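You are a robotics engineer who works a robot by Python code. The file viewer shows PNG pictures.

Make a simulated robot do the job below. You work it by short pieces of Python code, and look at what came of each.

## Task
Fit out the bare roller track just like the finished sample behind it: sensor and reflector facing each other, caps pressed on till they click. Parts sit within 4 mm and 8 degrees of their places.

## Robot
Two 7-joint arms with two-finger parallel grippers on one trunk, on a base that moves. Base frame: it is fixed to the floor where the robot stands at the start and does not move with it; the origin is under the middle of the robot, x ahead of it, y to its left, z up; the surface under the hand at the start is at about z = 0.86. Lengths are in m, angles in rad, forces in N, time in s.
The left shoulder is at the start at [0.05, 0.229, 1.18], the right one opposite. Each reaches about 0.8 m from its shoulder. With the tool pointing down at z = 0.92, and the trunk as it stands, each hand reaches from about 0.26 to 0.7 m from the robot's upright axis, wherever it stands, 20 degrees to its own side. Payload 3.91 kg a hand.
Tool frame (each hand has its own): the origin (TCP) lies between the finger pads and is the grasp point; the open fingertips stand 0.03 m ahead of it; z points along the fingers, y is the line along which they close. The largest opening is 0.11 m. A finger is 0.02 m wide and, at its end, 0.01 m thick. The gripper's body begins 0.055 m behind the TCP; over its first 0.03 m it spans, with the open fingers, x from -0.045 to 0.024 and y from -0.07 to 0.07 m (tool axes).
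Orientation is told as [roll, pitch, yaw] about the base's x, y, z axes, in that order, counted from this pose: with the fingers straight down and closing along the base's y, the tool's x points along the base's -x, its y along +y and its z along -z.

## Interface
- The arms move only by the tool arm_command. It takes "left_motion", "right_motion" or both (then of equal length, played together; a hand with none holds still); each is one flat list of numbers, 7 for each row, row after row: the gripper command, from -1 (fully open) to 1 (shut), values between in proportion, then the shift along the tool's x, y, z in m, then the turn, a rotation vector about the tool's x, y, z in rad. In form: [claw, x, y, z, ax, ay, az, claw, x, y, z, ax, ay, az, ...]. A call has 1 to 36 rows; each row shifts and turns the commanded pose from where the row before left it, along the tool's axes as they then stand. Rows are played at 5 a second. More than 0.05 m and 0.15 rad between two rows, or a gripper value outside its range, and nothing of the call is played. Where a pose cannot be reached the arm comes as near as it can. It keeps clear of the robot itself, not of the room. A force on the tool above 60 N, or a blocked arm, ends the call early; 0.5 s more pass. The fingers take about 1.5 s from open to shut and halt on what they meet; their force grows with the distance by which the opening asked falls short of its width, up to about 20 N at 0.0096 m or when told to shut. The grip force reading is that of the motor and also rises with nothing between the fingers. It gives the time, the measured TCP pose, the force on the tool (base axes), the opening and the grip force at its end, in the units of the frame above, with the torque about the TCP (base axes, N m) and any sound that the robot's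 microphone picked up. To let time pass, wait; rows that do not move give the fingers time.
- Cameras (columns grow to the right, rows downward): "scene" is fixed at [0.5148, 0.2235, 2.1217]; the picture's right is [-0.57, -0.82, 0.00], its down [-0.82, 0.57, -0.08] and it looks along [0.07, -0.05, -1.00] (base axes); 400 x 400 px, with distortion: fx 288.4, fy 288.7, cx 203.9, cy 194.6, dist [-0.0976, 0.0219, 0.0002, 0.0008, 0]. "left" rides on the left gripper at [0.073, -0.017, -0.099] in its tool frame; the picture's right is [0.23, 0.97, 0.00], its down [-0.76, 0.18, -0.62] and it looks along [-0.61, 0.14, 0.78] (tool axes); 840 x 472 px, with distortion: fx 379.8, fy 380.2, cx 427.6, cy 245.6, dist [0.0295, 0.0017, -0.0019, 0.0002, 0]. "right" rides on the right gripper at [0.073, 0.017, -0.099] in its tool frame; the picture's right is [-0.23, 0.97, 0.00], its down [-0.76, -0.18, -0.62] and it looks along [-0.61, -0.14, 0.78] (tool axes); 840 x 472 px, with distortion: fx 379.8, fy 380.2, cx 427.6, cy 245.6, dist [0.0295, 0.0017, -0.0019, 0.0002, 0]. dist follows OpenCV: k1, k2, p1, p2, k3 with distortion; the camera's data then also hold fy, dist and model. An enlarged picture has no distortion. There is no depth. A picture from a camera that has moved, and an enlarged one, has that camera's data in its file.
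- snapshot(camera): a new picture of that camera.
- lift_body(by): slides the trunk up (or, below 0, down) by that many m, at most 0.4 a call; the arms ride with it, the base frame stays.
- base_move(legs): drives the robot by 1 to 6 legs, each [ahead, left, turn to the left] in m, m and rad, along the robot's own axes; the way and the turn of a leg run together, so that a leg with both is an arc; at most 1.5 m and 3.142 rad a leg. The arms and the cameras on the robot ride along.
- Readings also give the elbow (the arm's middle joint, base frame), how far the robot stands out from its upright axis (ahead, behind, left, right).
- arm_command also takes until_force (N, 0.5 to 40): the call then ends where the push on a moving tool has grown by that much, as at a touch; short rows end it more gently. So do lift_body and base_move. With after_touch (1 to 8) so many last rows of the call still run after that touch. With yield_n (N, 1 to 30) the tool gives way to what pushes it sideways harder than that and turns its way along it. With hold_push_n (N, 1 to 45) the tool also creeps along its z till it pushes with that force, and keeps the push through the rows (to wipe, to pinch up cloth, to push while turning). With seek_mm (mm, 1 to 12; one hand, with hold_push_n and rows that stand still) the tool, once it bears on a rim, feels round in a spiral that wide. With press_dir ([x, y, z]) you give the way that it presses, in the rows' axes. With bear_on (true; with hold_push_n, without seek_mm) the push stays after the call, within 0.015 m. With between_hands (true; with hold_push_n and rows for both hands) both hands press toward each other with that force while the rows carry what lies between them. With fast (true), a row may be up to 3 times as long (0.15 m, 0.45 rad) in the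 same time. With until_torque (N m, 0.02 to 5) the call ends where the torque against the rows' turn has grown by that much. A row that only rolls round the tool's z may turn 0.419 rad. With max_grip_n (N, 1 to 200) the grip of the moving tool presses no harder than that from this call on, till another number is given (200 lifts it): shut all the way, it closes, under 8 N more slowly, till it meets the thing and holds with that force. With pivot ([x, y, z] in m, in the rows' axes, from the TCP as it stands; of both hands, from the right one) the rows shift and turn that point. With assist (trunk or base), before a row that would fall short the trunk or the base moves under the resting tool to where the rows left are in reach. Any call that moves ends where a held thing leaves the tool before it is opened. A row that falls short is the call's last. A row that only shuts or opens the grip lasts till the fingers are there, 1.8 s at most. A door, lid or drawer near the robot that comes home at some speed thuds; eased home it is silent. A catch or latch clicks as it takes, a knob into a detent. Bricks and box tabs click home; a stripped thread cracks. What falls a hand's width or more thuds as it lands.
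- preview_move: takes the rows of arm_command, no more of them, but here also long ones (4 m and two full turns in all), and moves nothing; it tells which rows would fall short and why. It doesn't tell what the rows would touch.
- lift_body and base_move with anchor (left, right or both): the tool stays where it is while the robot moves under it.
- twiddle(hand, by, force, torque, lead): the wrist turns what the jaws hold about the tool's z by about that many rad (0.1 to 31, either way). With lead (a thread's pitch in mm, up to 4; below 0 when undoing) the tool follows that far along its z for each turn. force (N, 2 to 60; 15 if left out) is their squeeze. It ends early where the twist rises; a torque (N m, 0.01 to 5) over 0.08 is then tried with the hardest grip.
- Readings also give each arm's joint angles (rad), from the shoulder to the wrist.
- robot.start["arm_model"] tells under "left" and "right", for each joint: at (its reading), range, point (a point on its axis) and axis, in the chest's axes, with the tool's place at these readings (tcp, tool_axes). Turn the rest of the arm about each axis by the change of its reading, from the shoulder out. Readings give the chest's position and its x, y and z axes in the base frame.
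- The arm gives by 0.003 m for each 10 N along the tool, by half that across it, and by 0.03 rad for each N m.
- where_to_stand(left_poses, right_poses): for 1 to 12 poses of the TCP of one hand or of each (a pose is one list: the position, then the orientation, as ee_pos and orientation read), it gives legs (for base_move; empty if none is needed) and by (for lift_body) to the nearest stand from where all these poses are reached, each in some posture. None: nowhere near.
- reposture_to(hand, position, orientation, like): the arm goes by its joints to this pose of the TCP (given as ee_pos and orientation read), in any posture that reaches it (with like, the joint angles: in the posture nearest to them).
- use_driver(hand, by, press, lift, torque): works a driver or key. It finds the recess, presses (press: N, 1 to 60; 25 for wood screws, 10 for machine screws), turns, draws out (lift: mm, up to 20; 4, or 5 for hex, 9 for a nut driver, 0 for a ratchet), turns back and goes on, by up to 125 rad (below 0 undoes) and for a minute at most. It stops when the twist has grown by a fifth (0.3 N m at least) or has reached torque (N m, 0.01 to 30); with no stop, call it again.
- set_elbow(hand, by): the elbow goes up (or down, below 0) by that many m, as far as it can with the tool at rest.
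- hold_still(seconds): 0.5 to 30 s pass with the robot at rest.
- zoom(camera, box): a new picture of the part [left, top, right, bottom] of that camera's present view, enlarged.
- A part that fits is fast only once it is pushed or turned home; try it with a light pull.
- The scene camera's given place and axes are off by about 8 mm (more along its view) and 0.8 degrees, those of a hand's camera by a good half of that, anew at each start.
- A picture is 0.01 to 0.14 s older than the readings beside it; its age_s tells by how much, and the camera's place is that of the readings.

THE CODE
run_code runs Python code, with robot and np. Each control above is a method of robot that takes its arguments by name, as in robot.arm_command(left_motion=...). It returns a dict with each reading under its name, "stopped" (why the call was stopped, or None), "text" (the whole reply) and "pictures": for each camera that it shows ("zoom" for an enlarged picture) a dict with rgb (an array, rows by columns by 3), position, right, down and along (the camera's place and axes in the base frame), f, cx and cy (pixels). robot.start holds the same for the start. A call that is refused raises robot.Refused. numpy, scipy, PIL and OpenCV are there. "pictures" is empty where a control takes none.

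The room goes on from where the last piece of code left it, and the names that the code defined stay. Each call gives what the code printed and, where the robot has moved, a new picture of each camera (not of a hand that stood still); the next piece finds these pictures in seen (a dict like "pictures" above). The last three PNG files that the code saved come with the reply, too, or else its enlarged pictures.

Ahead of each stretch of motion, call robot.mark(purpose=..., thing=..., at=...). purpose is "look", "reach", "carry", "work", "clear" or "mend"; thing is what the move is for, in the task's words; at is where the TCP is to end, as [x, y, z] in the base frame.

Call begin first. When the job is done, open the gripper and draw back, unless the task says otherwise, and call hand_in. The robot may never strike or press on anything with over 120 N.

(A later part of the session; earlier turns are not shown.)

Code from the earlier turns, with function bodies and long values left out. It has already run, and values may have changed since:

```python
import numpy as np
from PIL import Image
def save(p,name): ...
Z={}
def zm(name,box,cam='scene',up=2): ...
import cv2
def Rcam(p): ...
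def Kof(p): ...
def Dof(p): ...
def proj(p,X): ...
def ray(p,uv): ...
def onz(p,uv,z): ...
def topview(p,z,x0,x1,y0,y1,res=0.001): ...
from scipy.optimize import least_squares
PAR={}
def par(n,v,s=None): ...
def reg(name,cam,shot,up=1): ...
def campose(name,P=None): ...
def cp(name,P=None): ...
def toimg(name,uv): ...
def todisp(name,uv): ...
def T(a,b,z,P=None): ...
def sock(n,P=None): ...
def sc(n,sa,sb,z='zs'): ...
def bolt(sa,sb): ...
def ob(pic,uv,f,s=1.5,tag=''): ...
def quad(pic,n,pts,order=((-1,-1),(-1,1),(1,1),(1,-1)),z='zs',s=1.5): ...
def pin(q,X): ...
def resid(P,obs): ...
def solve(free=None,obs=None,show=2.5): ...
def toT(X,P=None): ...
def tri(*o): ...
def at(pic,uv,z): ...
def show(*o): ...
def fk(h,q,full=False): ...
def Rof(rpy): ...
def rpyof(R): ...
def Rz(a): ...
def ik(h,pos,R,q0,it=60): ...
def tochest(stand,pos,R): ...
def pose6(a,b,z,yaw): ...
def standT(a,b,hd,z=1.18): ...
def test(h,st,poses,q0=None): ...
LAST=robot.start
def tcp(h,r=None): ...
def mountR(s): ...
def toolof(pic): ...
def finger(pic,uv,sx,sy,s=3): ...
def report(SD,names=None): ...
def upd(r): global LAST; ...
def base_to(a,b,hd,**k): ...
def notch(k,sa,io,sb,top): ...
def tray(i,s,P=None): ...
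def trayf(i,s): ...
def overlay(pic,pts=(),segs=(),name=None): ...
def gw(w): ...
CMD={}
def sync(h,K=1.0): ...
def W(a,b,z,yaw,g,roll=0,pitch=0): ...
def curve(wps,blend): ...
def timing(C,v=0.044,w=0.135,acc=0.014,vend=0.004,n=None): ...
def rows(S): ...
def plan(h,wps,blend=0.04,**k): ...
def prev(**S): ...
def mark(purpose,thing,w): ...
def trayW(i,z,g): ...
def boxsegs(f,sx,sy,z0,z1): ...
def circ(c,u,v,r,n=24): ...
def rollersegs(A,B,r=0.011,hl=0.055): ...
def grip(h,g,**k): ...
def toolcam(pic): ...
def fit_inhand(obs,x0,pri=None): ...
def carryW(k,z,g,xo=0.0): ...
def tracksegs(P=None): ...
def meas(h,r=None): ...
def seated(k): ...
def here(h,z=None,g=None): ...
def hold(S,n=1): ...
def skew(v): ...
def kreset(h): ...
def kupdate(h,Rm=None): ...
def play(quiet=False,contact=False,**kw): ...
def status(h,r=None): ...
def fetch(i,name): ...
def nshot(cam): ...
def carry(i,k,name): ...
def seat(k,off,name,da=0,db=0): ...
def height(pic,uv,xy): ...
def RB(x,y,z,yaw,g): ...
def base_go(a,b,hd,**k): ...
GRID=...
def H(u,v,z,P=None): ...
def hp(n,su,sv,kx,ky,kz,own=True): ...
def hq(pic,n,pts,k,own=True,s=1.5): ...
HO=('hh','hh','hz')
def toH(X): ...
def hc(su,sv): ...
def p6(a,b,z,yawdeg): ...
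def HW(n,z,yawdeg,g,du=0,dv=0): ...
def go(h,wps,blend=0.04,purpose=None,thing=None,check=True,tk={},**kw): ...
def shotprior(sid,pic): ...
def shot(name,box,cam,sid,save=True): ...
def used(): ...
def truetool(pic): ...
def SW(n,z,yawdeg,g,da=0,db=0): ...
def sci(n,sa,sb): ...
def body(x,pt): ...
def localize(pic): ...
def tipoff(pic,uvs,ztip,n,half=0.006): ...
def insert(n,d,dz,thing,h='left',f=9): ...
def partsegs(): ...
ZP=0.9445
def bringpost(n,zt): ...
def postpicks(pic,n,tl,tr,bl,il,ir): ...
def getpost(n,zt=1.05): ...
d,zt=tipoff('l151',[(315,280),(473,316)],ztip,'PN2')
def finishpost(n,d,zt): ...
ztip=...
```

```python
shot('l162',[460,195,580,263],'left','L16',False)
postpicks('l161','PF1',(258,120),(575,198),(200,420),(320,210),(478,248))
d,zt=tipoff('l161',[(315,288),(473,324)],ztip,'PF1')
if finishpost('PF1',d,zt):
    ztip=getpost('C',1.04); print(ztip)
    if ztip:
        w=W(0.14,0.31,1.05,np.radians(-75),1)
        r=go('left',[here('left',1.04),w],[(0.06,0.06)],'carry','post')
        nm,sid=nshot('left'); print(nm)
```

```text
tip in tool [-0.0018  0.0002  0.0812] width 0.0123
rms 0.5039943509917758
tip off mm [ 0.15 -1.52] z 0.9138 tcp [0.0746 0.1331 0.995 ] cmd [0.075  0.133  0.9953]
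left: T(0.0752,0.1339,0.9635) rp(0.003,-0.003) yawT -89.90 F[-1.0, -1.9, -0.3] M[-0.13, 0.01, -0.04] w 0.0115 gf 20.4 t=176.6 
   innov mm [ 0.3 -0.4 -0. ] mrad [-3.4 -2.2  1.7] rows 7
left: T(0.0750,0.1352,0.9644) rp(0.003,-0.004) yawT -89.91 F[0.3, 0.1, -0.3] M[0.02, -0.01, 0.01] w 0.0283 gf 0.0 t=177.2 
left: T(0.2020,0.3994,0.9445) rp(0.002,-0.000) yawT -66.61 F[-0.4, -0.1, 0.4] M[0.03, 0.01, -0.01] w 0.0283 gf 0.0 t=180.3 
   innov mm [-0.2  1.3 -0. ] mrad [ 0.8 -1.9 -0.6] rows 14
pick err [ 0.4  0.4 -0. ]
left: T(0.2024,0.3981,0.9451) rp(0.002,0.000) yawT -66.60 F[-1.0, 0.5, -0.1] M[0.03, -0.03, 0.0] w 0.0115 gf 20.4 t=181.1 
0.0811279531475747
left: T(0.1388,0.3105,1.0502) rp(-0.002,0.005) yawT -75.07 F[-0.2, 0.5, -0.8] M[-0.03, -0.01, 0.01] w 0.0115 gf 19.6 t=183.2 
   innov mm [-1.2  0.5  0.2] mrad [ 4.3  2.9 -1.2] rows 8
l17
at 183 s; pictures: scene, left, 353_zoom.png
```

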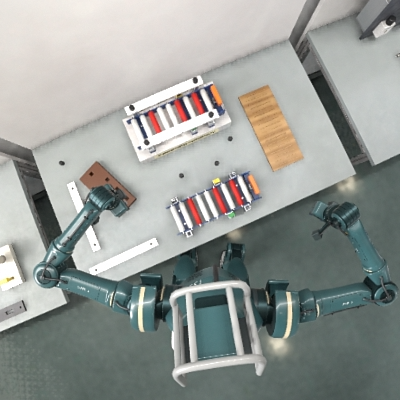

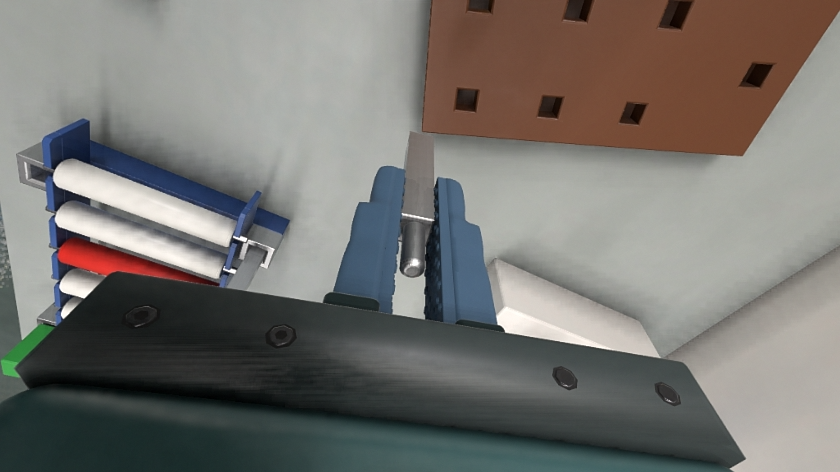

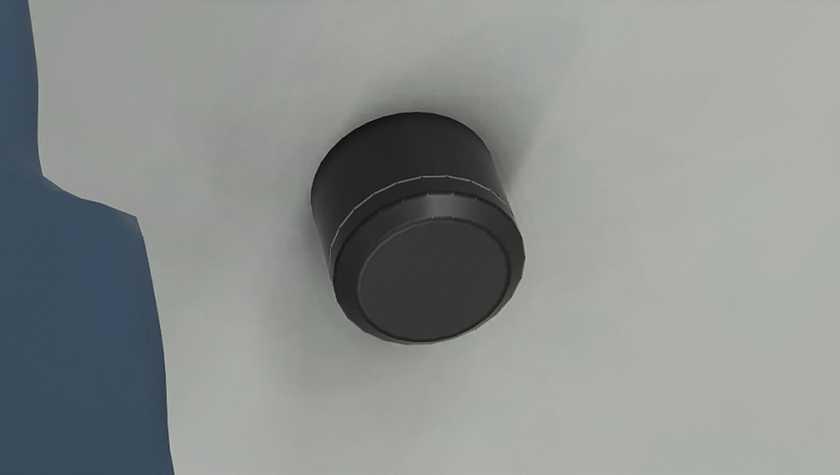

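```python
for n,v in dict(a1=-0.054,b1=0.43,t1=np.pi/2,a2=0.18,b2=0.52,t2=0.0,RL=0.16,RW=0.017,RZ=0.866,RH=0.133).items(): par(n.replace('R','k') if n[0]=='R' else 'k'+n,v)
def RP(i,l,w,z=None,P=None):
    P=P or PAR; t=P[f'kt{i}']; return T(P[f'ka{i}']+np.cos(t)*l-np.sin(t)*w,P[f'kb{i}']+np.sin(t)*l+np.cos(t)*w,P['kZ'] if z is None else z,P)
def rc(i,sl,sw): return lambda P:RP(i,sl*P['kL'],sw*P['kW'],None,P)
def rh(i,sl): return lambda P:RP(i,sl*P['kH'],0,None,P)
# rail 1: l along +b, w along -a ; rail 2: l along +a, w along +b
for pic,uv,f in [('l12',(204,82),rc(1,-1,1)),('l12',(104,201),rc(1,-1,-1)),('l12',(248.5,218),rh(1,-1)),('l20',(217,112),rc(1,-1,1)),('l20',(129,301),rc(1,-1,-1)),('l20',(344,327),rh(1,-1)),
  ('l21',(713,186),rc(1,1,1)),('l21',(611,275),rc(1,1,-1)),('l21',(576,173),rh(1,1)),('l21',(182,243),rc(2,-1,-1)),('l21',(294,315),rc(2,-1,1)),('l21',(171,345),rh(2,-1)),
  ('s11',(707,184),rc(1,-1,-1)),('s11',(737,253),rc(1,-1,1)),('s11',(44,496),rc(1,1,-1)),('s11',(74,569),rc(1,1,1)),('s11',(663,244),rh(1,-1)),('s11',(114,506),rh(1,1)),
  ('s11',(165,297),rc(2,-1,-1)),('s11',(95,328),rc(2,-1,1)),('s11',(106,255),rh(2,-1)),('s12',(316,212),rc(2,1,-1)),('s12',(259,238),rc(2,1,1)),('s12',(303,269),rh(2,1)),
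  ('l31',(665,131),rc(2,1,-1)),('l31',(795,105),rc(2,1,1)),('l31',(739,21),rh(2,1))]: ob(pic,uv,f,2,'rail')
CAPS=dict(c1=(0.154,-0.096),c2=(0.23,-0.2),c3=(0.168,0.065),c4=(0.44,0.53)); par('capz',0.877)
for n,(a,b) in CAPS.items(): par(n+'a',a); par(n+'b',b)
def capf(n): return lambda P:T(P[n+'a'],P[n+'b'],P['capz'],P)
for pic,uv,n in [('l142',(376,267),'c1'),('l143',(416,283),'c2'),('l162',(434,280),'c3'),('r5',(693,166),'c1'),('r5',(174,431),'c2'),('s5',(163,36),'c1'),('l31',(725,423),'c4'),('s12',(209,63),'c4'),('l6',(70,457),'c3')]: ob(pic,uv,capf(n),3,'cap')
SD=solve(used()); report(SD,['ka1','kb1','kt1','ka2','kb2','kt2','kL','kW','kZ','kH','z0','zc','zs','capz']+[n+k for n in CAPS for k in'ab']+['ox','oy','th'])
Image.fromarray(Z['l152']['rgb']).save('a.png')
st=standT(-0.45,0.15,-27); q0=LAST['left_joint angles']
test('left',st,[p6(-0.075,0.133,1.0,-90),p6(0.18,0.52,0.89,0),p6(0.075,0,1.0,-90),p6(-0.054,0.43,0.89,-90),p6(-0.054,0.43,1.0,-90),p6(-0.075,0,1.0,-90)],q0)
```

```text
rms 0.49674746585036045
ka1 -0.0538±0.0003 | kb1 0.4360±0.0004 | kt1 1.5957±0.0013 | ka2 0.1784±0.0005 | kb2 0.5307±0.0005 | kt2 -0.0017±0.0017 | kL 0.1604±0.0002 | kW 0.0170±0.0001 | kZ 0.8685±0.0010 | kH 0.1332±0.0002 | z0 0.8601±0.0008 | zc 0.8831±0.0008 | zs 0.9044±0.0008 | capz 0.8763±0.0011 | c1a 0.1537±0.0004 | c1b -0.0959±0.0003 | c2a 0.2286±0.0007 | c2b -0.1948±0.0005 | c3a 0.1662±0.0006 | c3b 0.0661±0.0006 | c4a 0.4387±0.0012 | c4b 0.5342±0.0010 | ox 0.5477±0.0002 | oy 0.1725±0.0002 | th -0.1864±0.0008
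[-0.075  0.133  1.   ] e 0.000 [ 1.66  0.84 -1.63  2.24  1.62 -1.54  0.3 ] d 0.301 elb [0.27 0.45 0.02] tcp [ 0.34  0.16 -0.18]
[0.18 0.52 0.89] e 0.000 [ 1.46  1.41 -1.79  1.2   1.68 -1.26  0.24] d 0.526 elb [ 0.12  0.53 -0.01] tcp [ 0.39  0.62 -0.29]
[0.075 0.    1.   ] e 0.000 [ 1.64  0.41 -1.65  1.35  1.65 -1.54 -0.16] d 0.501 elb [0.34 0.33 0.02] tcp [ 0.54  0.11 -0.18]
[-0.054  0.43   0.89 ] e 0.000 [ 1.46  1.93 -1.89  2.31  1.31 -1.24 -0.68] d 0.284 elb [-0.04  0.53  0.  ] tcp [ 0.23  0.43 -0.29]
[-0.054  0.43   1.   ] e 0.000 [ 1.59  2.   -1.55  2.37  1.6  -1.61 -0.73] d 0.266 elb [-0.06  0.52 -0.  ] tcp [ 0.23  0.43 -0.18]
[-0.075 -0.     1.   ] e 0.000 [ 1.59  0.4  -1.56  1.84  1.59 -1.58  0.34] d 0.401 elb [0.34 0.33 0.01] tcp [ 0.4   0.04 -0.18]
at 183 s; pictures: a.png
```

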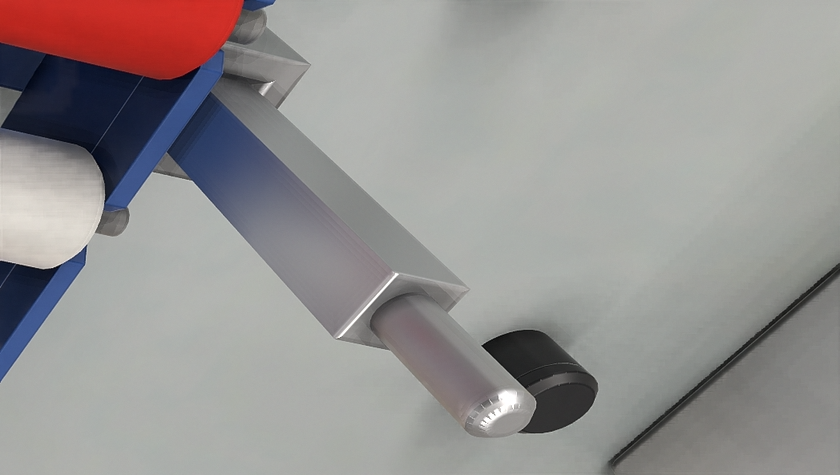

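```python
for uv,o in [((392,271),(-1,1)),((470,290),(1,1)),((334,338),(-1,-1)),((497,416),(0,0))]: print(height('l152',uv,T(0.075+0.006*o[0],-0.133+0.006*o[1],0)))
mark('carry','post',SW('PN1',0.995,-90,1))
r=base_go(-0.455,0.14,-27)
ztip=0.0785
w=SW('PN1',0.9945,-90,1); b=w.copy(); b[2]=1.05
r=go('left',[b,w],[(0.08,0.04)],'carry','post')
if r:
    nm,sid=nshot('left'); shot(nm+'0',[320,70,540,290],'left',sid); shot(nm+'1',[370,88,480,160],'left',sid); print(nm)
```

```text
(np.float64(0.9587), array([0.0002, 0.0003]))
(np.float64(0.9593), array([0.0002, 0.0002]))
(np.float64(0.959), array([0.0003, 0.0003]))
(np.float64(0.9791), array([0.    , 0.0001]))
leg [-0.0891581784050287, -0.056469655849072875, -0.0036184804889158872]
None stand [-0.4531  0.1462  0.    ] -26.90726789876085
left: T(0.0346,0.2986,1.0502) rp(0.001,-0.000) yawT -75.22 F[-0.2, -0.1, -0.3] M[0.02, 0.04, 0.01] w 0.0115 gf 20.1 t=184.8 
   innov [-2.3 -0.1  0.1 -0.7 -1.6 -1.4]
right: T(-0.3045,-0.3376,1.0999) rp(0.001,-0.001) yawT -53.57 F[0.3, 0.0, -0.5] M[0.01, 0.0, -0.01] w 0.0338 gf 0.0 t=184.8 
   innov [-1.5 -0.9 -0.5 -0.9 -0.7  1.5]
left: T(-0.0773,0.1330,0.9948) rp(0.002,-0.000) yawT -89.88 F[-0.1, -0.8, 0.0] M[0.02, 0.02, 0.04] w 0.0115 gf 19.9 t=186.9 
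   innov mm [-2.4 -0.   0.3] mrad [-0.4 -2.3  2. ] rows 9
l18
at 187 s; pictures: scene, right, left, l180.png, l181.png
```

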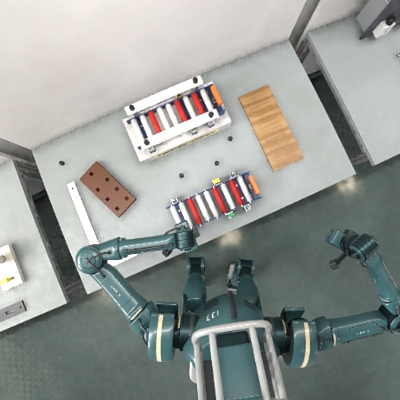

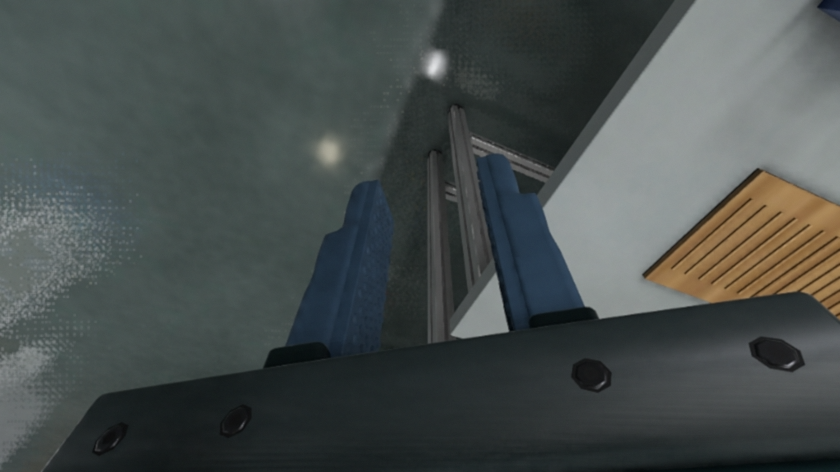

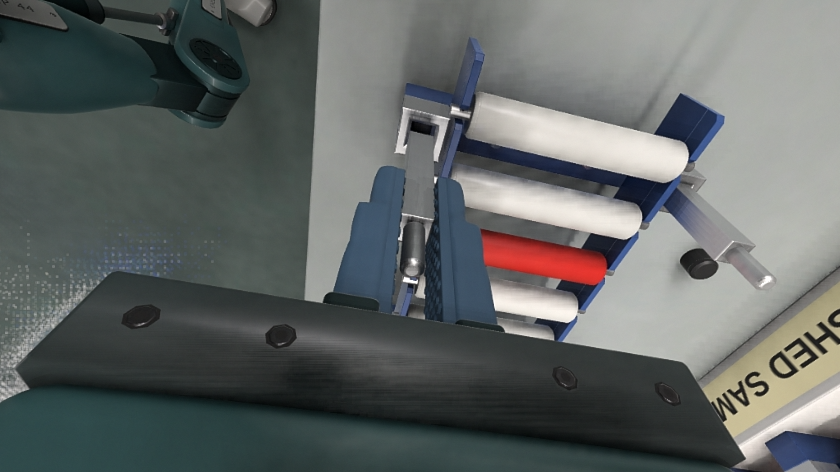

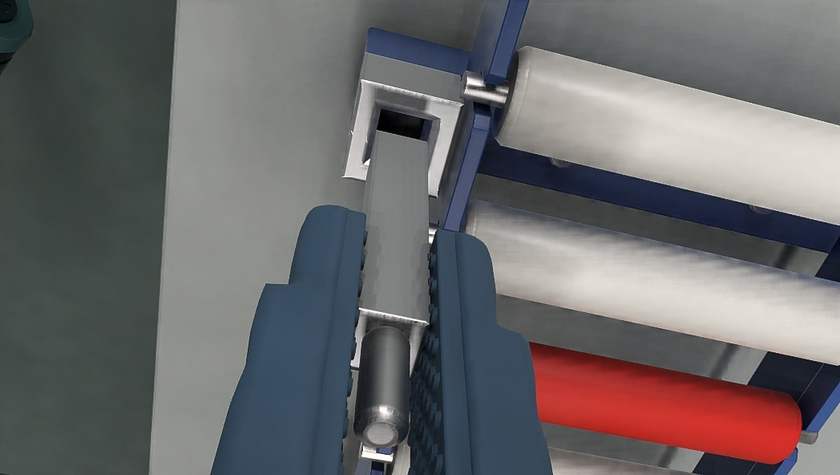

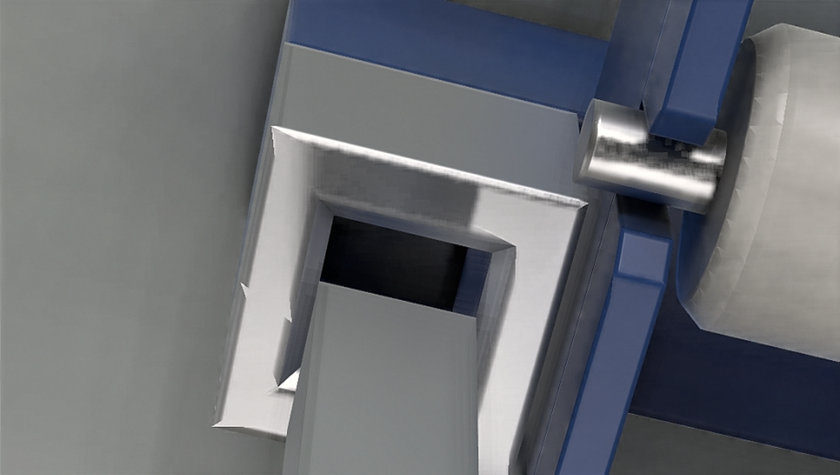

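```python
shot('l182',[660,160,820,300],'left','L18',False)
postpicks('l181','PN1',(271,126),(588,205),(211,426),(333,216),(491,253))
d,zt=tipoff('l181',[(318,281),(476,318)],0.0800,'PN1')
print(finishpost('PN1',d,zt))
```

```text
tip in tool [-0.0007  0.0002  0.08  ] width 0.0122
rms 0.36694246542169323
tip off mm [-0.88 -0.51] z 0.9145 tcp [-0.0763  0.1332  0.9945] cmd [-0.0758  0.133   0.9945]
left: T(-0.0750,0.1335,0.9640) rp(0.003,-0.001) yawT -89.73 F[1.2, -1.0, 3.8] M[0.0, -0.08, -0.03] w 0.0115 gf 20.1 t=188.5 
   innov mm [-0.1 -0.   2. ] mrad [-0.5 -3.3  4.8] rows 7
left: T(-0.0754,0.1334,0.9639) rp(0.002,-0.000) yawT -89.79 F[0.3, -0.5, -0.4] M[-0.03, 0.0, -0.01] w 0.0284 gf 0.1 t=189.5 
True
at 190 s; pictures: scene, left, 377_zoom.png
```

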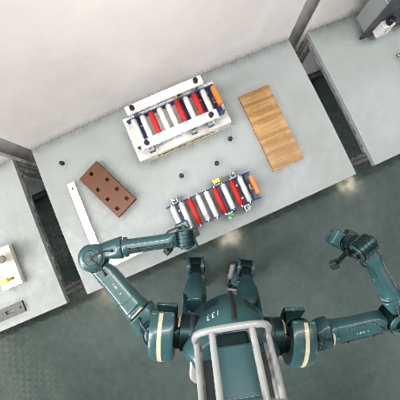

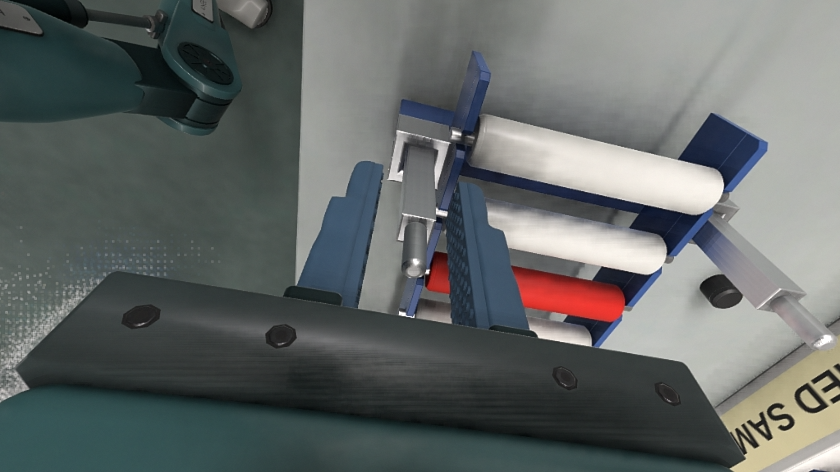

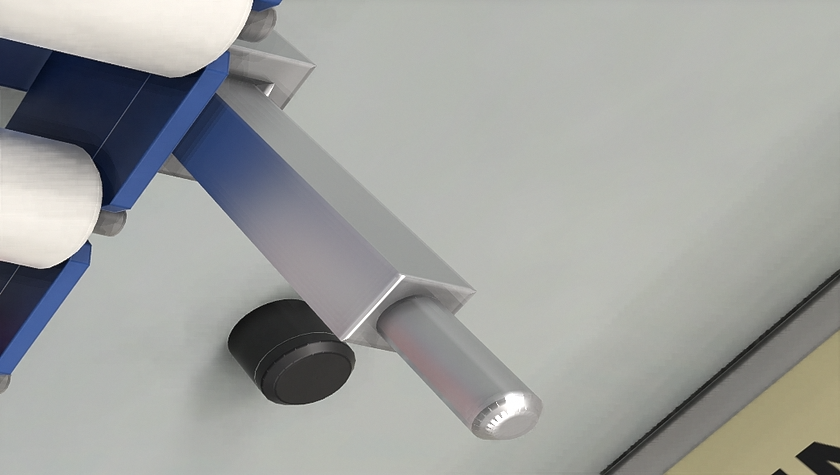

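```python
w=np.r_[RP(2,0,0,0.903),0,0,PAR['th']+PAR['kt2'],gw(0.048)]; b=w.copy(); b[2]=1.04
r=go('left',[here('left',1.05),b,w],[(0.035,0.07),(0.10,0.10)],'reach','rail',tk=dict(vend=0.003))
if r:
    w[2]=0.8908
    r=go('left',[w],purpose='reach',thing='rail',tk=dict(v=0.004,vend=0.002),until_force=6)
    nm,sid=nshot('left'); shot(nm+'0',[260,0,600,330],'left',sid,False); print(nm)
    overlay(nm+'0',[],[(RP(2,l,s*0.017),RP(2,l+0.02,s*0.017)) for s in(1,-1) for l in np.arange(-0.08,0.14,0.02)])
```

```text
left: T(0.1802,0.5295,0.9025) rp(-0.003,-0.003) yawT -0.52 F[-0.4, -0.4, -0.2] M[0.03, -0.01, 0.04] w 0.0474 gf 0.0 t=193.7 
   innov mm [ 1.8 -1.3 -0.5] mrad [-2.6 -3.3 -7.4] rows 19
left: T(0.1794,0.5299,0.8905) rp(-0.003,-0.004) yawT -0.53 F[0.5, 0.6, 0.2] M[0.03, 0.01, 0.02] w 0.0474 gf 0.1 t=194.8 
   innov mm [ 1.  -0.8 -0.3] mrad [-3.2 -3.8 -7.5] rows 4
l19
at 195 s; pictures: scene, left, l190.png
```

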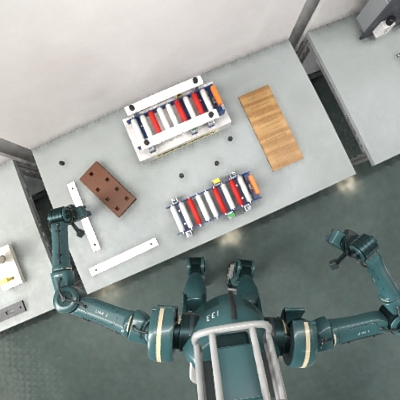

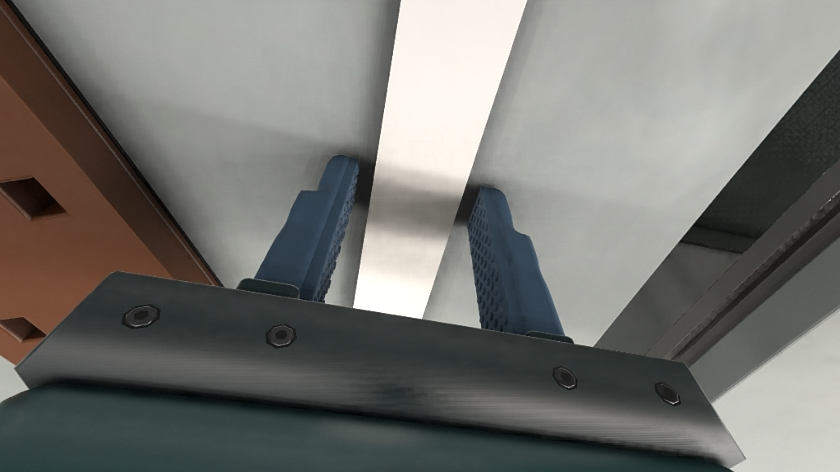

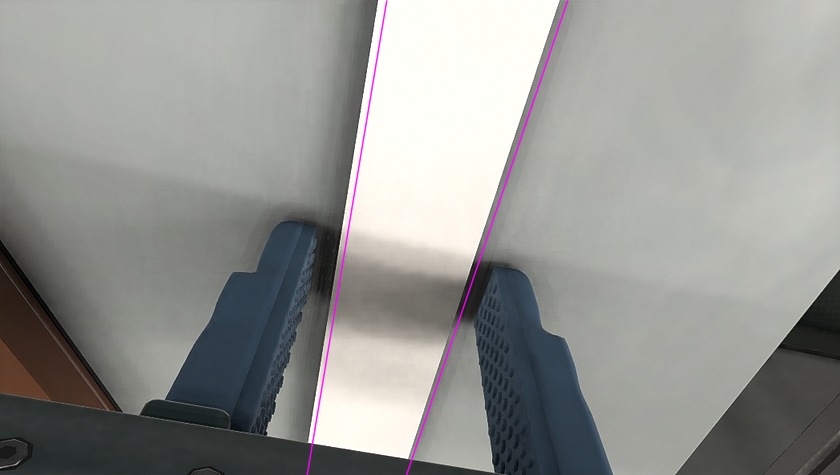

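```python
r=grip('left',1)
nm,sid=nshot('left'); shot(nm+'0',[260,0,600,330],'left',sid,False); shot(nm+'1',[0,160,120,228],'left',sid); print(nm)
def railedges(pic,zt=None):
    im=cv2.GaussianBlur(Z[pic]['rgb'].astype(float).mean(2),(0,0),1.0); q=toolcam(pic); out={}
    z0=zt or 0.022
    for s in(-1,1):
        pts=[]
        for xx in np.r_[np.arange(0.056,0.018,-0.003)]:
            u=proj(q,[xx,s*0.017,z0])[0]; v=int(round(u[1])); c=int(round(u[0]))
            if not 2<v<im.shape[0]-2: continue
            g=np.gradient(im[v,c-14:c+15])*(-s); j=int(np.argmax(g[1:-1]))+1
            if g[j]>4: pts.append((c-14+j+0.5*(g[j-1]-g[j+1])/(g[j-1]-2*g[j]+g[j+1]),v))
        out[s]=np.array(pts)
    def F(x):
        r=[]
        for s in(-1,1):
            X=onz(q,out[s],x[2]); r+=list((X[:,1]-x[0]-x[1]*X[:,0]-s*0.017)/0.0001)
        return r
    s=least_squares(F,[0,0,z0],x_scale=1e-3,loss='soft_l1'); print('rail y, slope, z',s.x,'n',len(s.fun),'rms',np.std(s.fun).round(2)); return s.x
x=railedges(nm+'0')
```

```text
left: T(0.1788,0.5301,0.8906) rp(-0.004,-0.004) yawT -0.06 F[0.6, -0.2, 0.9] M[-0.04, -0.01, -0.04] w 0.0336 gf 19.8 t=195.6 
l20
rail y, slope, z [-0.0002 -0.      0.0215] n 26 rms 0.12
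at 196 s; pictures: scene, left, l201.png
```

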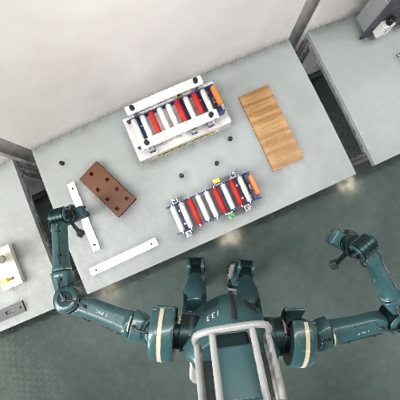

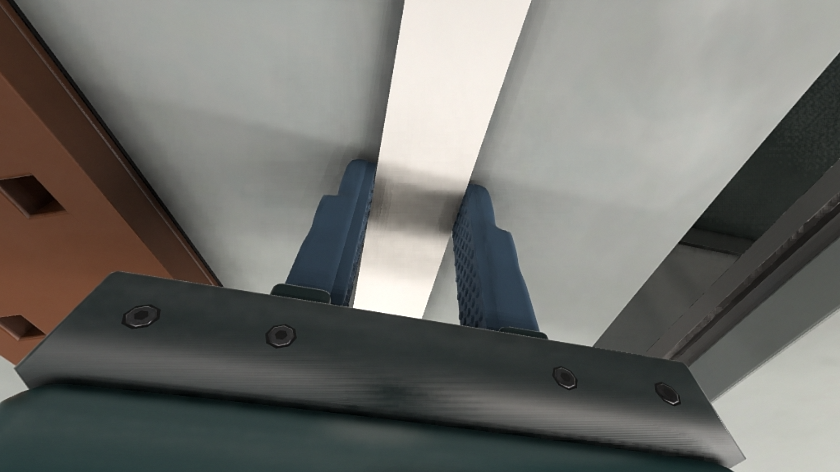

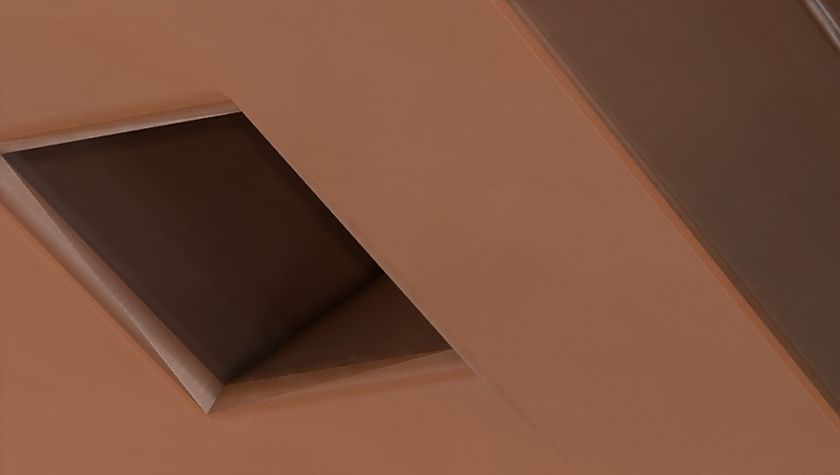

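```python
hq('l201','C',[None,(222,90),(475,373),(208,415)],HO,False,5)
p,R=localize('l201'); c=R.T@(RP(2,0,0)-p); print('rail centre in tool',c,'tcp',toT(p))
RX=c[0]
w=W(0.075,-RX,1.016,-np.pi/2,1); b=w.copy(); b[2]=1.06
r=go('left',[here('left',1.06),b,w],[(0.13,0.10),(0.08,0.035)],'carry','rail',tk=dict(v=0.036,acc=0.01))
if r:
    nm,sid=nshot('left'); shot(nm+'0',[260,0,600,330],'left',sid,False); x=railedges(nm+'0'); print(nm)
    zm('s20',[165,165,255,225]); reg('s20','scene','S',2)
```

```text
rms 0.776962371006521
rail centre in tool [0.0008 0.0009 0.0224] tcp [[0.1791 0.5299 0.8909]]
left: T(0.0740,-0.0000,1.0155) rp(0.005,-0.002) yawT -89.80 F[0.4, -0.8, -0.9] M[-0.02, -0.04, -0.01] w 0.0336 gf 20.1 t=200.8 
   innov mm [-1.   0.8 -0.5] mrad [-1.6 -4.8  3.5] rows 24
rail y, slope, z [-0.0002  0.0009  0.0218] n 26 rms 0.57
l21
at 201 s; pictures: scene, left, s20.png
```

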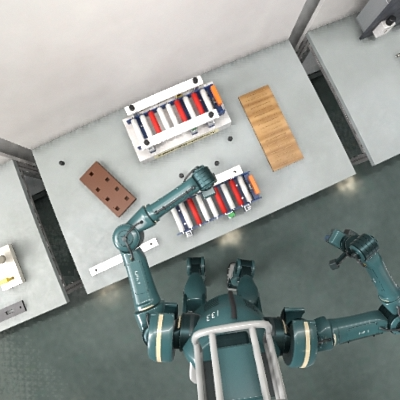

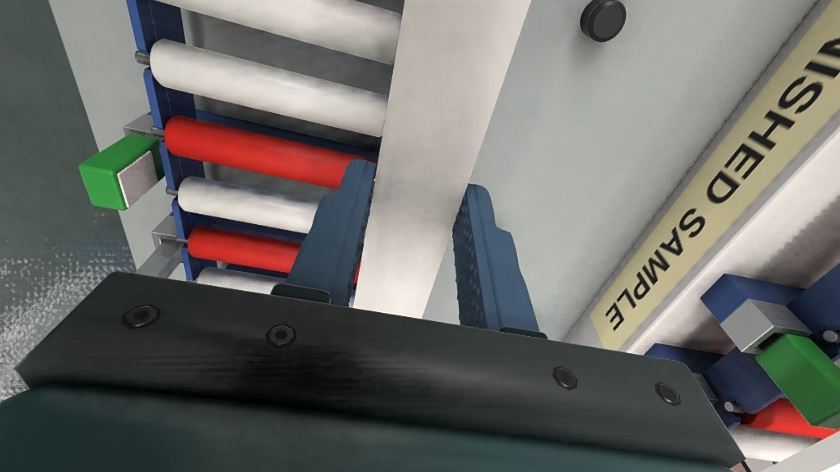

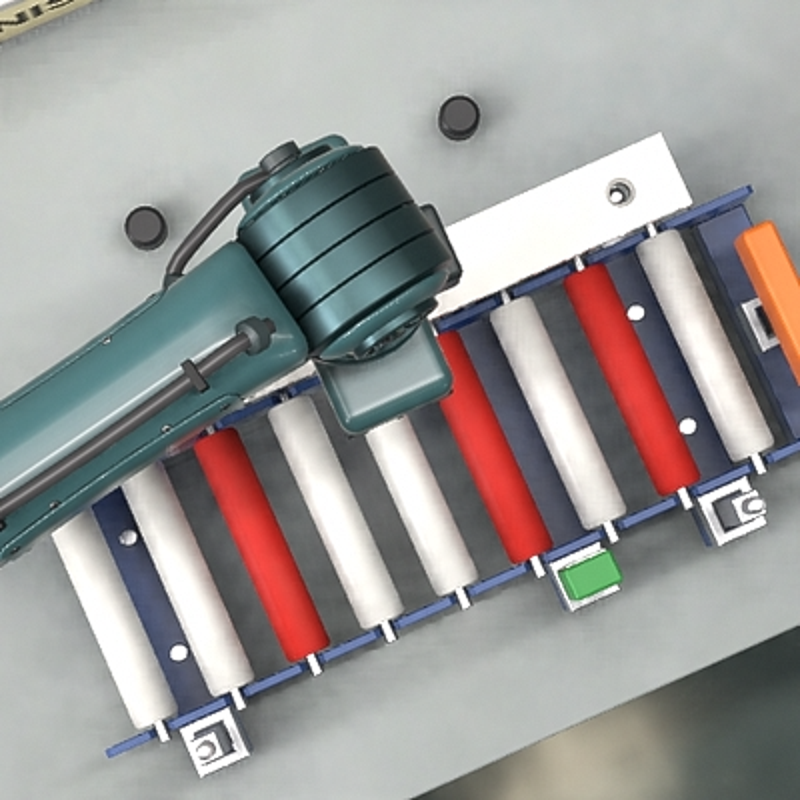

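```python
zm('s21',[222,172,248,198]); reg('s21','scene','S',2)
pinT=lambda n,z=0.9797:T(*sock(n),z)
overlay('s21',[pinT('PF2')],circ(T(0.075,-0.133,0.9937),[1,0,0],[0,1,0],0.007)+[(T(0.075+s*0.017,-0.16,0.9937),T(0.075+s*0.017,0.0,0.9937)) for s in(1,-1)]+[(T(0.058,-0.16,0.9937),T(0.092,-0.16,0.9937))],'a')
shot('l211',[90,0,330,290],'left','L21',False); overlay('l211',[],tracksegs())
```

```text
at 201 s; pictures: s21.png, a.png, l211.png
```

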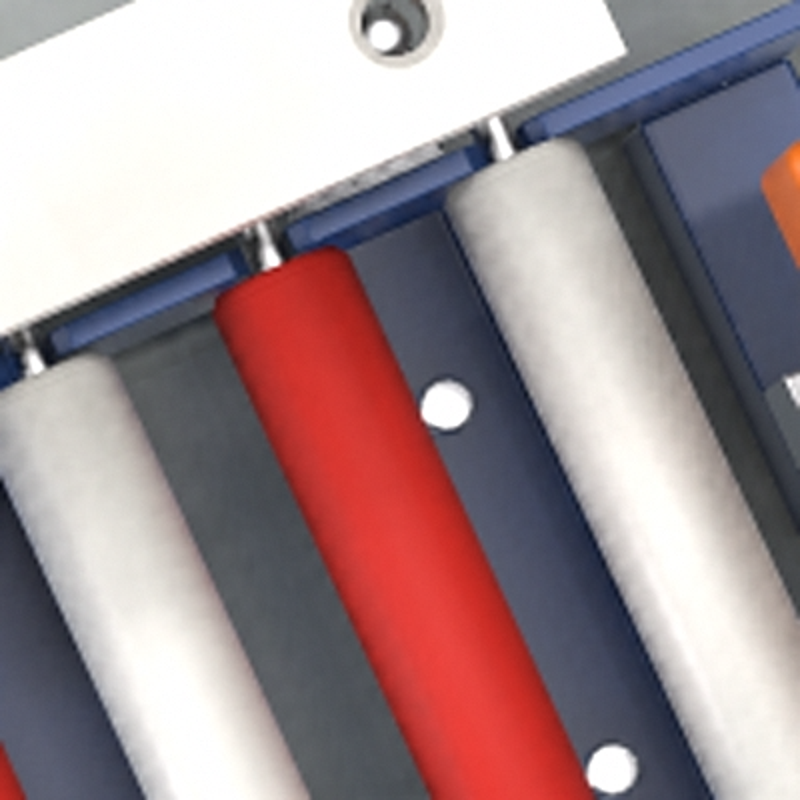

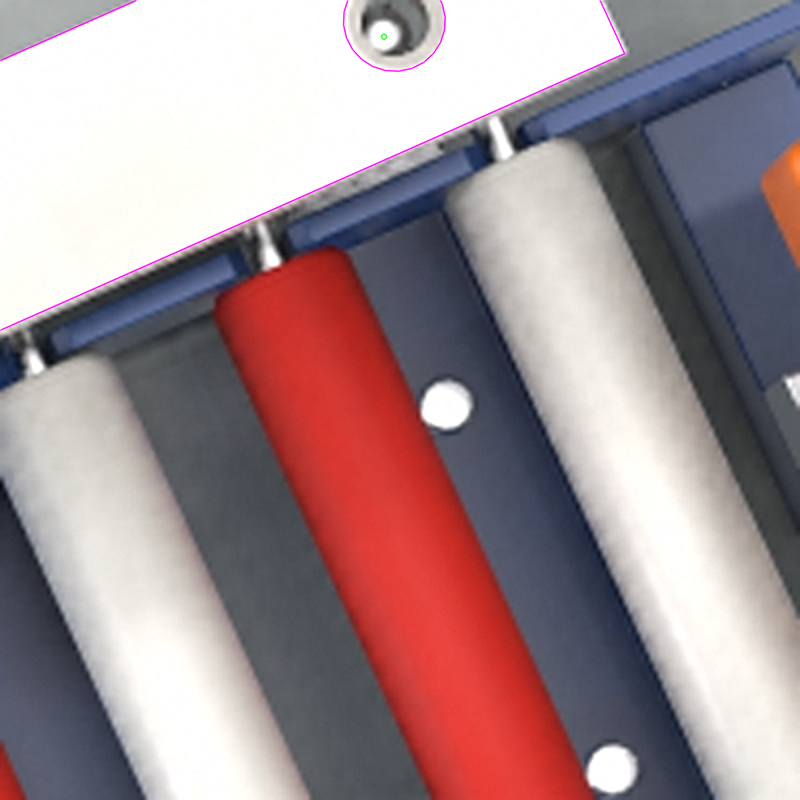

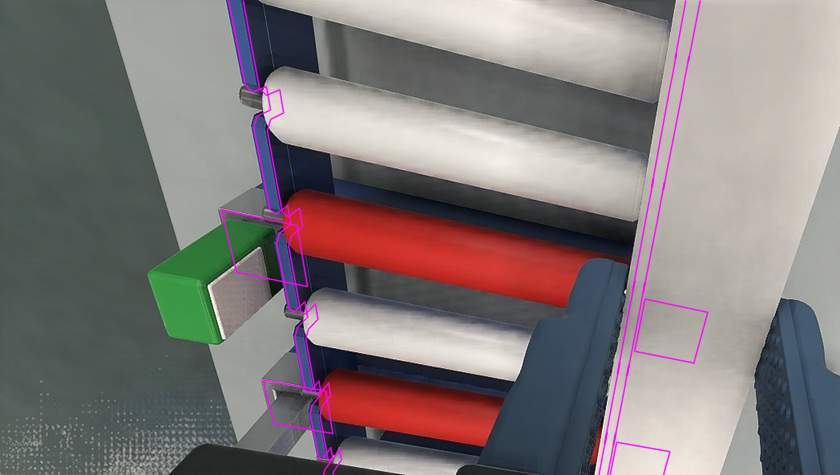

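```python
from scipy.ndimage import map_coordinates
def edgeT(pic,a0,bs,z,sgn,rng=0.003):
    q=cp(pic); im=Z[pic]['rgb'].astype(float).min(2); out=[]
    for b in bs:
        aa=np.linspace(a0-rng,a0+rng,61); uv=proj(q,[T(a,b,z) for a in aa])
        if uv.min()<1 or uv[:,0].max()>im.shape[1]-2 or uv[:,1].max()>im.shape[0]-2: continue
        v=map_coordinates(im,[uv[:,1],uv[:,0]],order=3); 
        if sgn<0: v=v[::-1]; aa=aa[::-1]
        if v[-10:].min()<215 or v[:25].min()>200: continue
        thr=(v[-10:].mean()+v[:30].min())/2; j=np.where(v<thr)[0].max()
        out.append((b,aa[j]+(aa[j+1]-aa[j])*(thr-v[j])/(v[j+1]-v[j])))
    return np.array(out)
zm('s22',[210,163,250,203]); reg('s22','scene','S',2); zm('s23',[175,190,215,230]); reg('s23','scene','S',2)
for pic,a0,sg in(('s22',0.092,-1),('s22',0.058,1),('s23',0.058,1)):
    e=edgeT(pic,a0,np.arange(-0.155,0.16,0.005),0.9937,sg); print(pic,a0,[(round(b*1000),round((a-a0)*1000,2)) for b,a in e])
```

```text
s22 0.092 [(-155, np.float64(0.3)), (-150, np.float64(0.18)), (-145, np.float64(0.24)), (-140, np.float64(0.23)), (-135, np.float64(0.16)), (-130, np.float64(0.26)), (-125, np.float64(0.11)), (-120, np.float64(0.22)), (-115, np.float64(0.17)), (-110, np.float64(0.16)), (-105, np.float64(0.19)), (-100, np.float64(0.1)), (-95, np.float64(0.17)), (-90, np.float64(0.07)), (-85, np.float64(0.14)), (-80, np.float64(0.05)), (-75, np.float64(0.1)), (-70, np.float64(0.04)), (-65, np.float64(0.03)), (-60, np.float64(0.09))]
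s22 0.058 [(-155, np.float64(-0.16)), (-150, np.float64(-0.42)), (-145, np.float64(-0.42)), (-140, np.float64(0.03)), (-135, np.float64(-0.58)), (-130, np.float64(-2.17)), (-125, np.float64(-0.77)), (-120, np.float64(-0.39)), (-115, np.float64(-0.22)), (-110, np.float64(-0.48)), (-105, np.float64(-0.09)), (-100, np.float64(-0.6)), (-95, np.float64(-0.69)), (-90, np.float64(-0.35)), (-85, np.float64(-0.69)), (-80, np.float64(-0.54)), (-75, np.float64(-0.73)), (-70, np.float64(-0.74)), (-65, np.float64(-0.57)), (-60, np.float64(-0.78)), (-55, np.float64(-0.69)), (-50, np.float64(-0.77)), (-45, np.float64(-0.64)), (-40, np.float64(-0.44))]
s23 0.058 []
at 201 s; pictures: s22.png, s23.png
```

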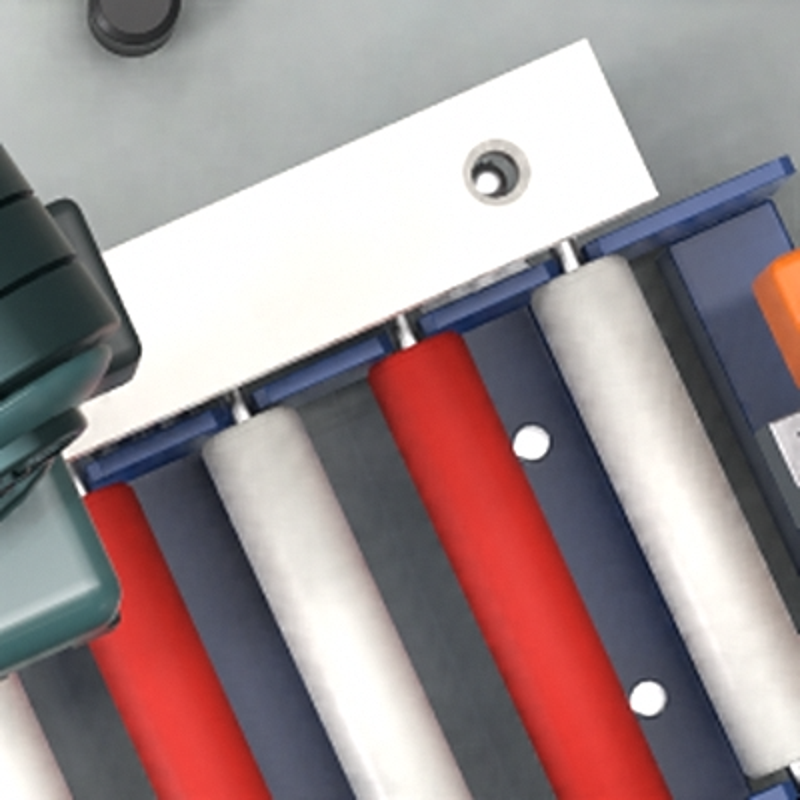

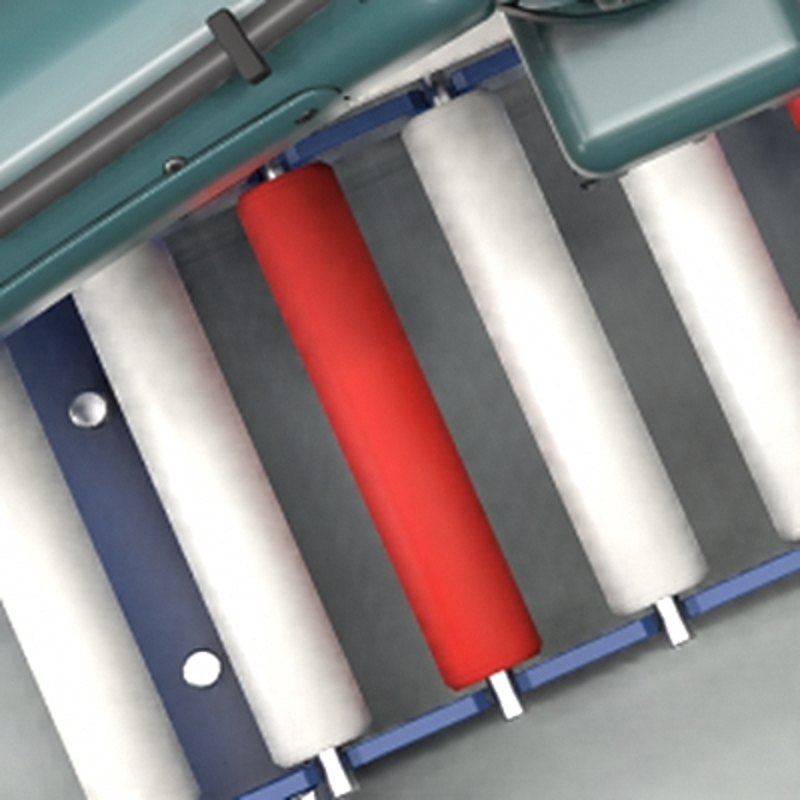

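```python
w=here('left'); w[:3]+=Rz(PAR['th'])@[0.0003,0.0003,0]; w[5]-=0.002; w0=w.copy(); w0[2]-=0.003; w[2]=0.9885
r=go('left',[w0,w],0.002,'carry','rail',tk=dict(v=0.004,vend=0.002),until_force=6,contact=True)
zm('s24',[210,163,250,203]); reg('s24','scene','S',2)
```

```text
left: T(0.0742,-0.0006,0.9916) rp(0.006,-0.003) yawT -90.28 F[-0.1, 0.3, 3.5] M[-0.01, 0.03, 0.01] w 0.0336 gf 20.1 t=202.7 
   innov mm [-0.8 -0.3  3.1] mrad [-2.6 -5.6 -2.9] rows 7
at 203 s; pictures: scene, left, s24.png
```

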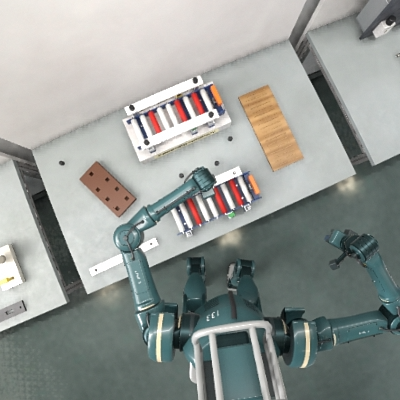

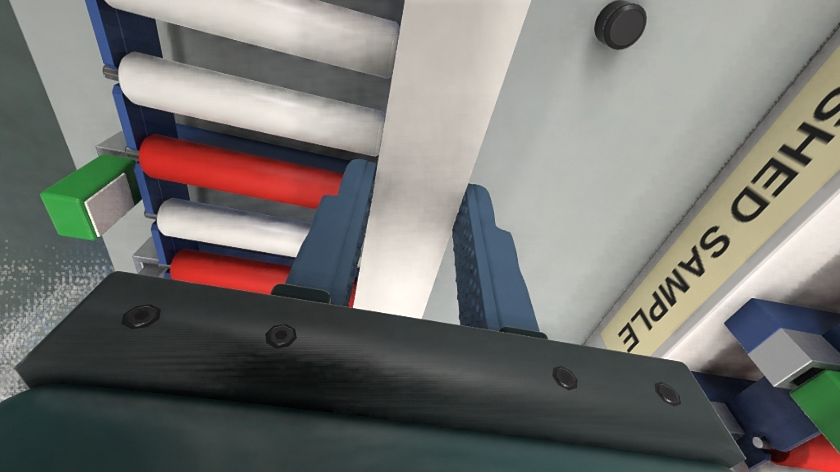

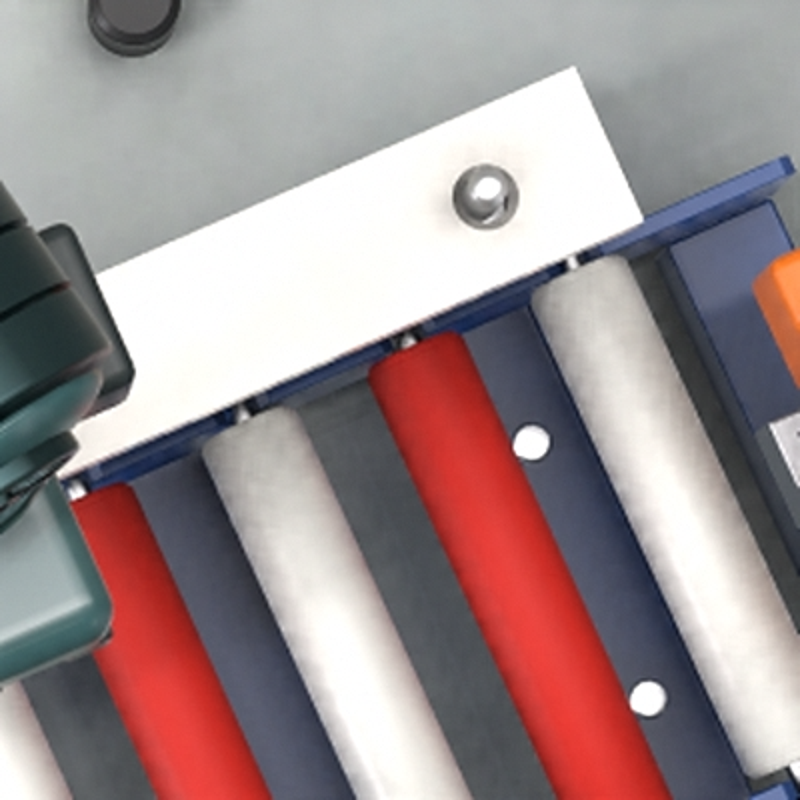

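```python
mark('clear','rail',CMD['left']); grip('left',gw(0.048))
w=np.r_[RP(1,0,0,0.903),0,0,PAR['th']+PAR['kt1']-np.pi,gw(0.048)]; b=w.copy(); b[2]=1.045
r=go('left',[here('left',1.045),b,w],[(0.04,0.06),(0.12,0.10)],'reach','rail',tk=dict(vend=0.003))
if r:
    w[2]=0.8910
    r=go('left',[w],purpose='reach',thing='rail',tk=dict(v=0.004,vend=0.002),until_force=6)
    m1=meas('left')
    if r and not r['stopped']:
        grip('left',1); m2=meas('left')
        nm,sid=nshot('left'); shot(nm+'0',[260,0,600,330],'left',sid,False); print(nm); x=railedges(nm+'0')
        zm('s25',[165,165,255,225]); reg('s25','scene','S',2)
        shot(nm+'1',[440,200,700,346],'left',sid)
```

```text
left: T(0.0742,-0.0006,0.9916) rp(0.005,-0.003) yawT -90.27 F[0.3, -0.7, 0.5] M[0.0, -0.02, -0.01] w 0.0478 gf 0.1 t=203.6 
left: T(-0.0536,0.4367,0.9019) rp(0.001,0.002) yawT -88.79 F[0.0, -0.2, -0.2] M[0.03, 0.0, -0.01] w 0.0478 gf 0.0 t=207.6 
   innov mm [ 0.3  0.7 -1.1] mrad [ 2.3 -1.3 -3.9] rows 18
left: T(-0.0527,0.4347,0.8917) rp(0.001,0.001) yawT -88.81 F[-0.4, -0.1, -0.2] M[-0.01, 0.02, 0.02] w 0.0478 gf 0.1 t=208.6 
   innov mm [ 1.1 -1.3  0.7] mrad [ 0.8 -1.2 -4.2] rows 3
left: T(-0.0526,0.4347,0.8915) rp(0.001,0.001) yawT -88.81 F[0.6, 0.4, -0.1] M[0.0, 0.03, 0.04] w 0.034 gf 19.6 t=209.4 
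l22
rail y, slope, z [-0.0002 -0.0019  0.0219] n 26 rms 0.12
at 209 s; pictures: scene, left, s25.png, l221.png
```

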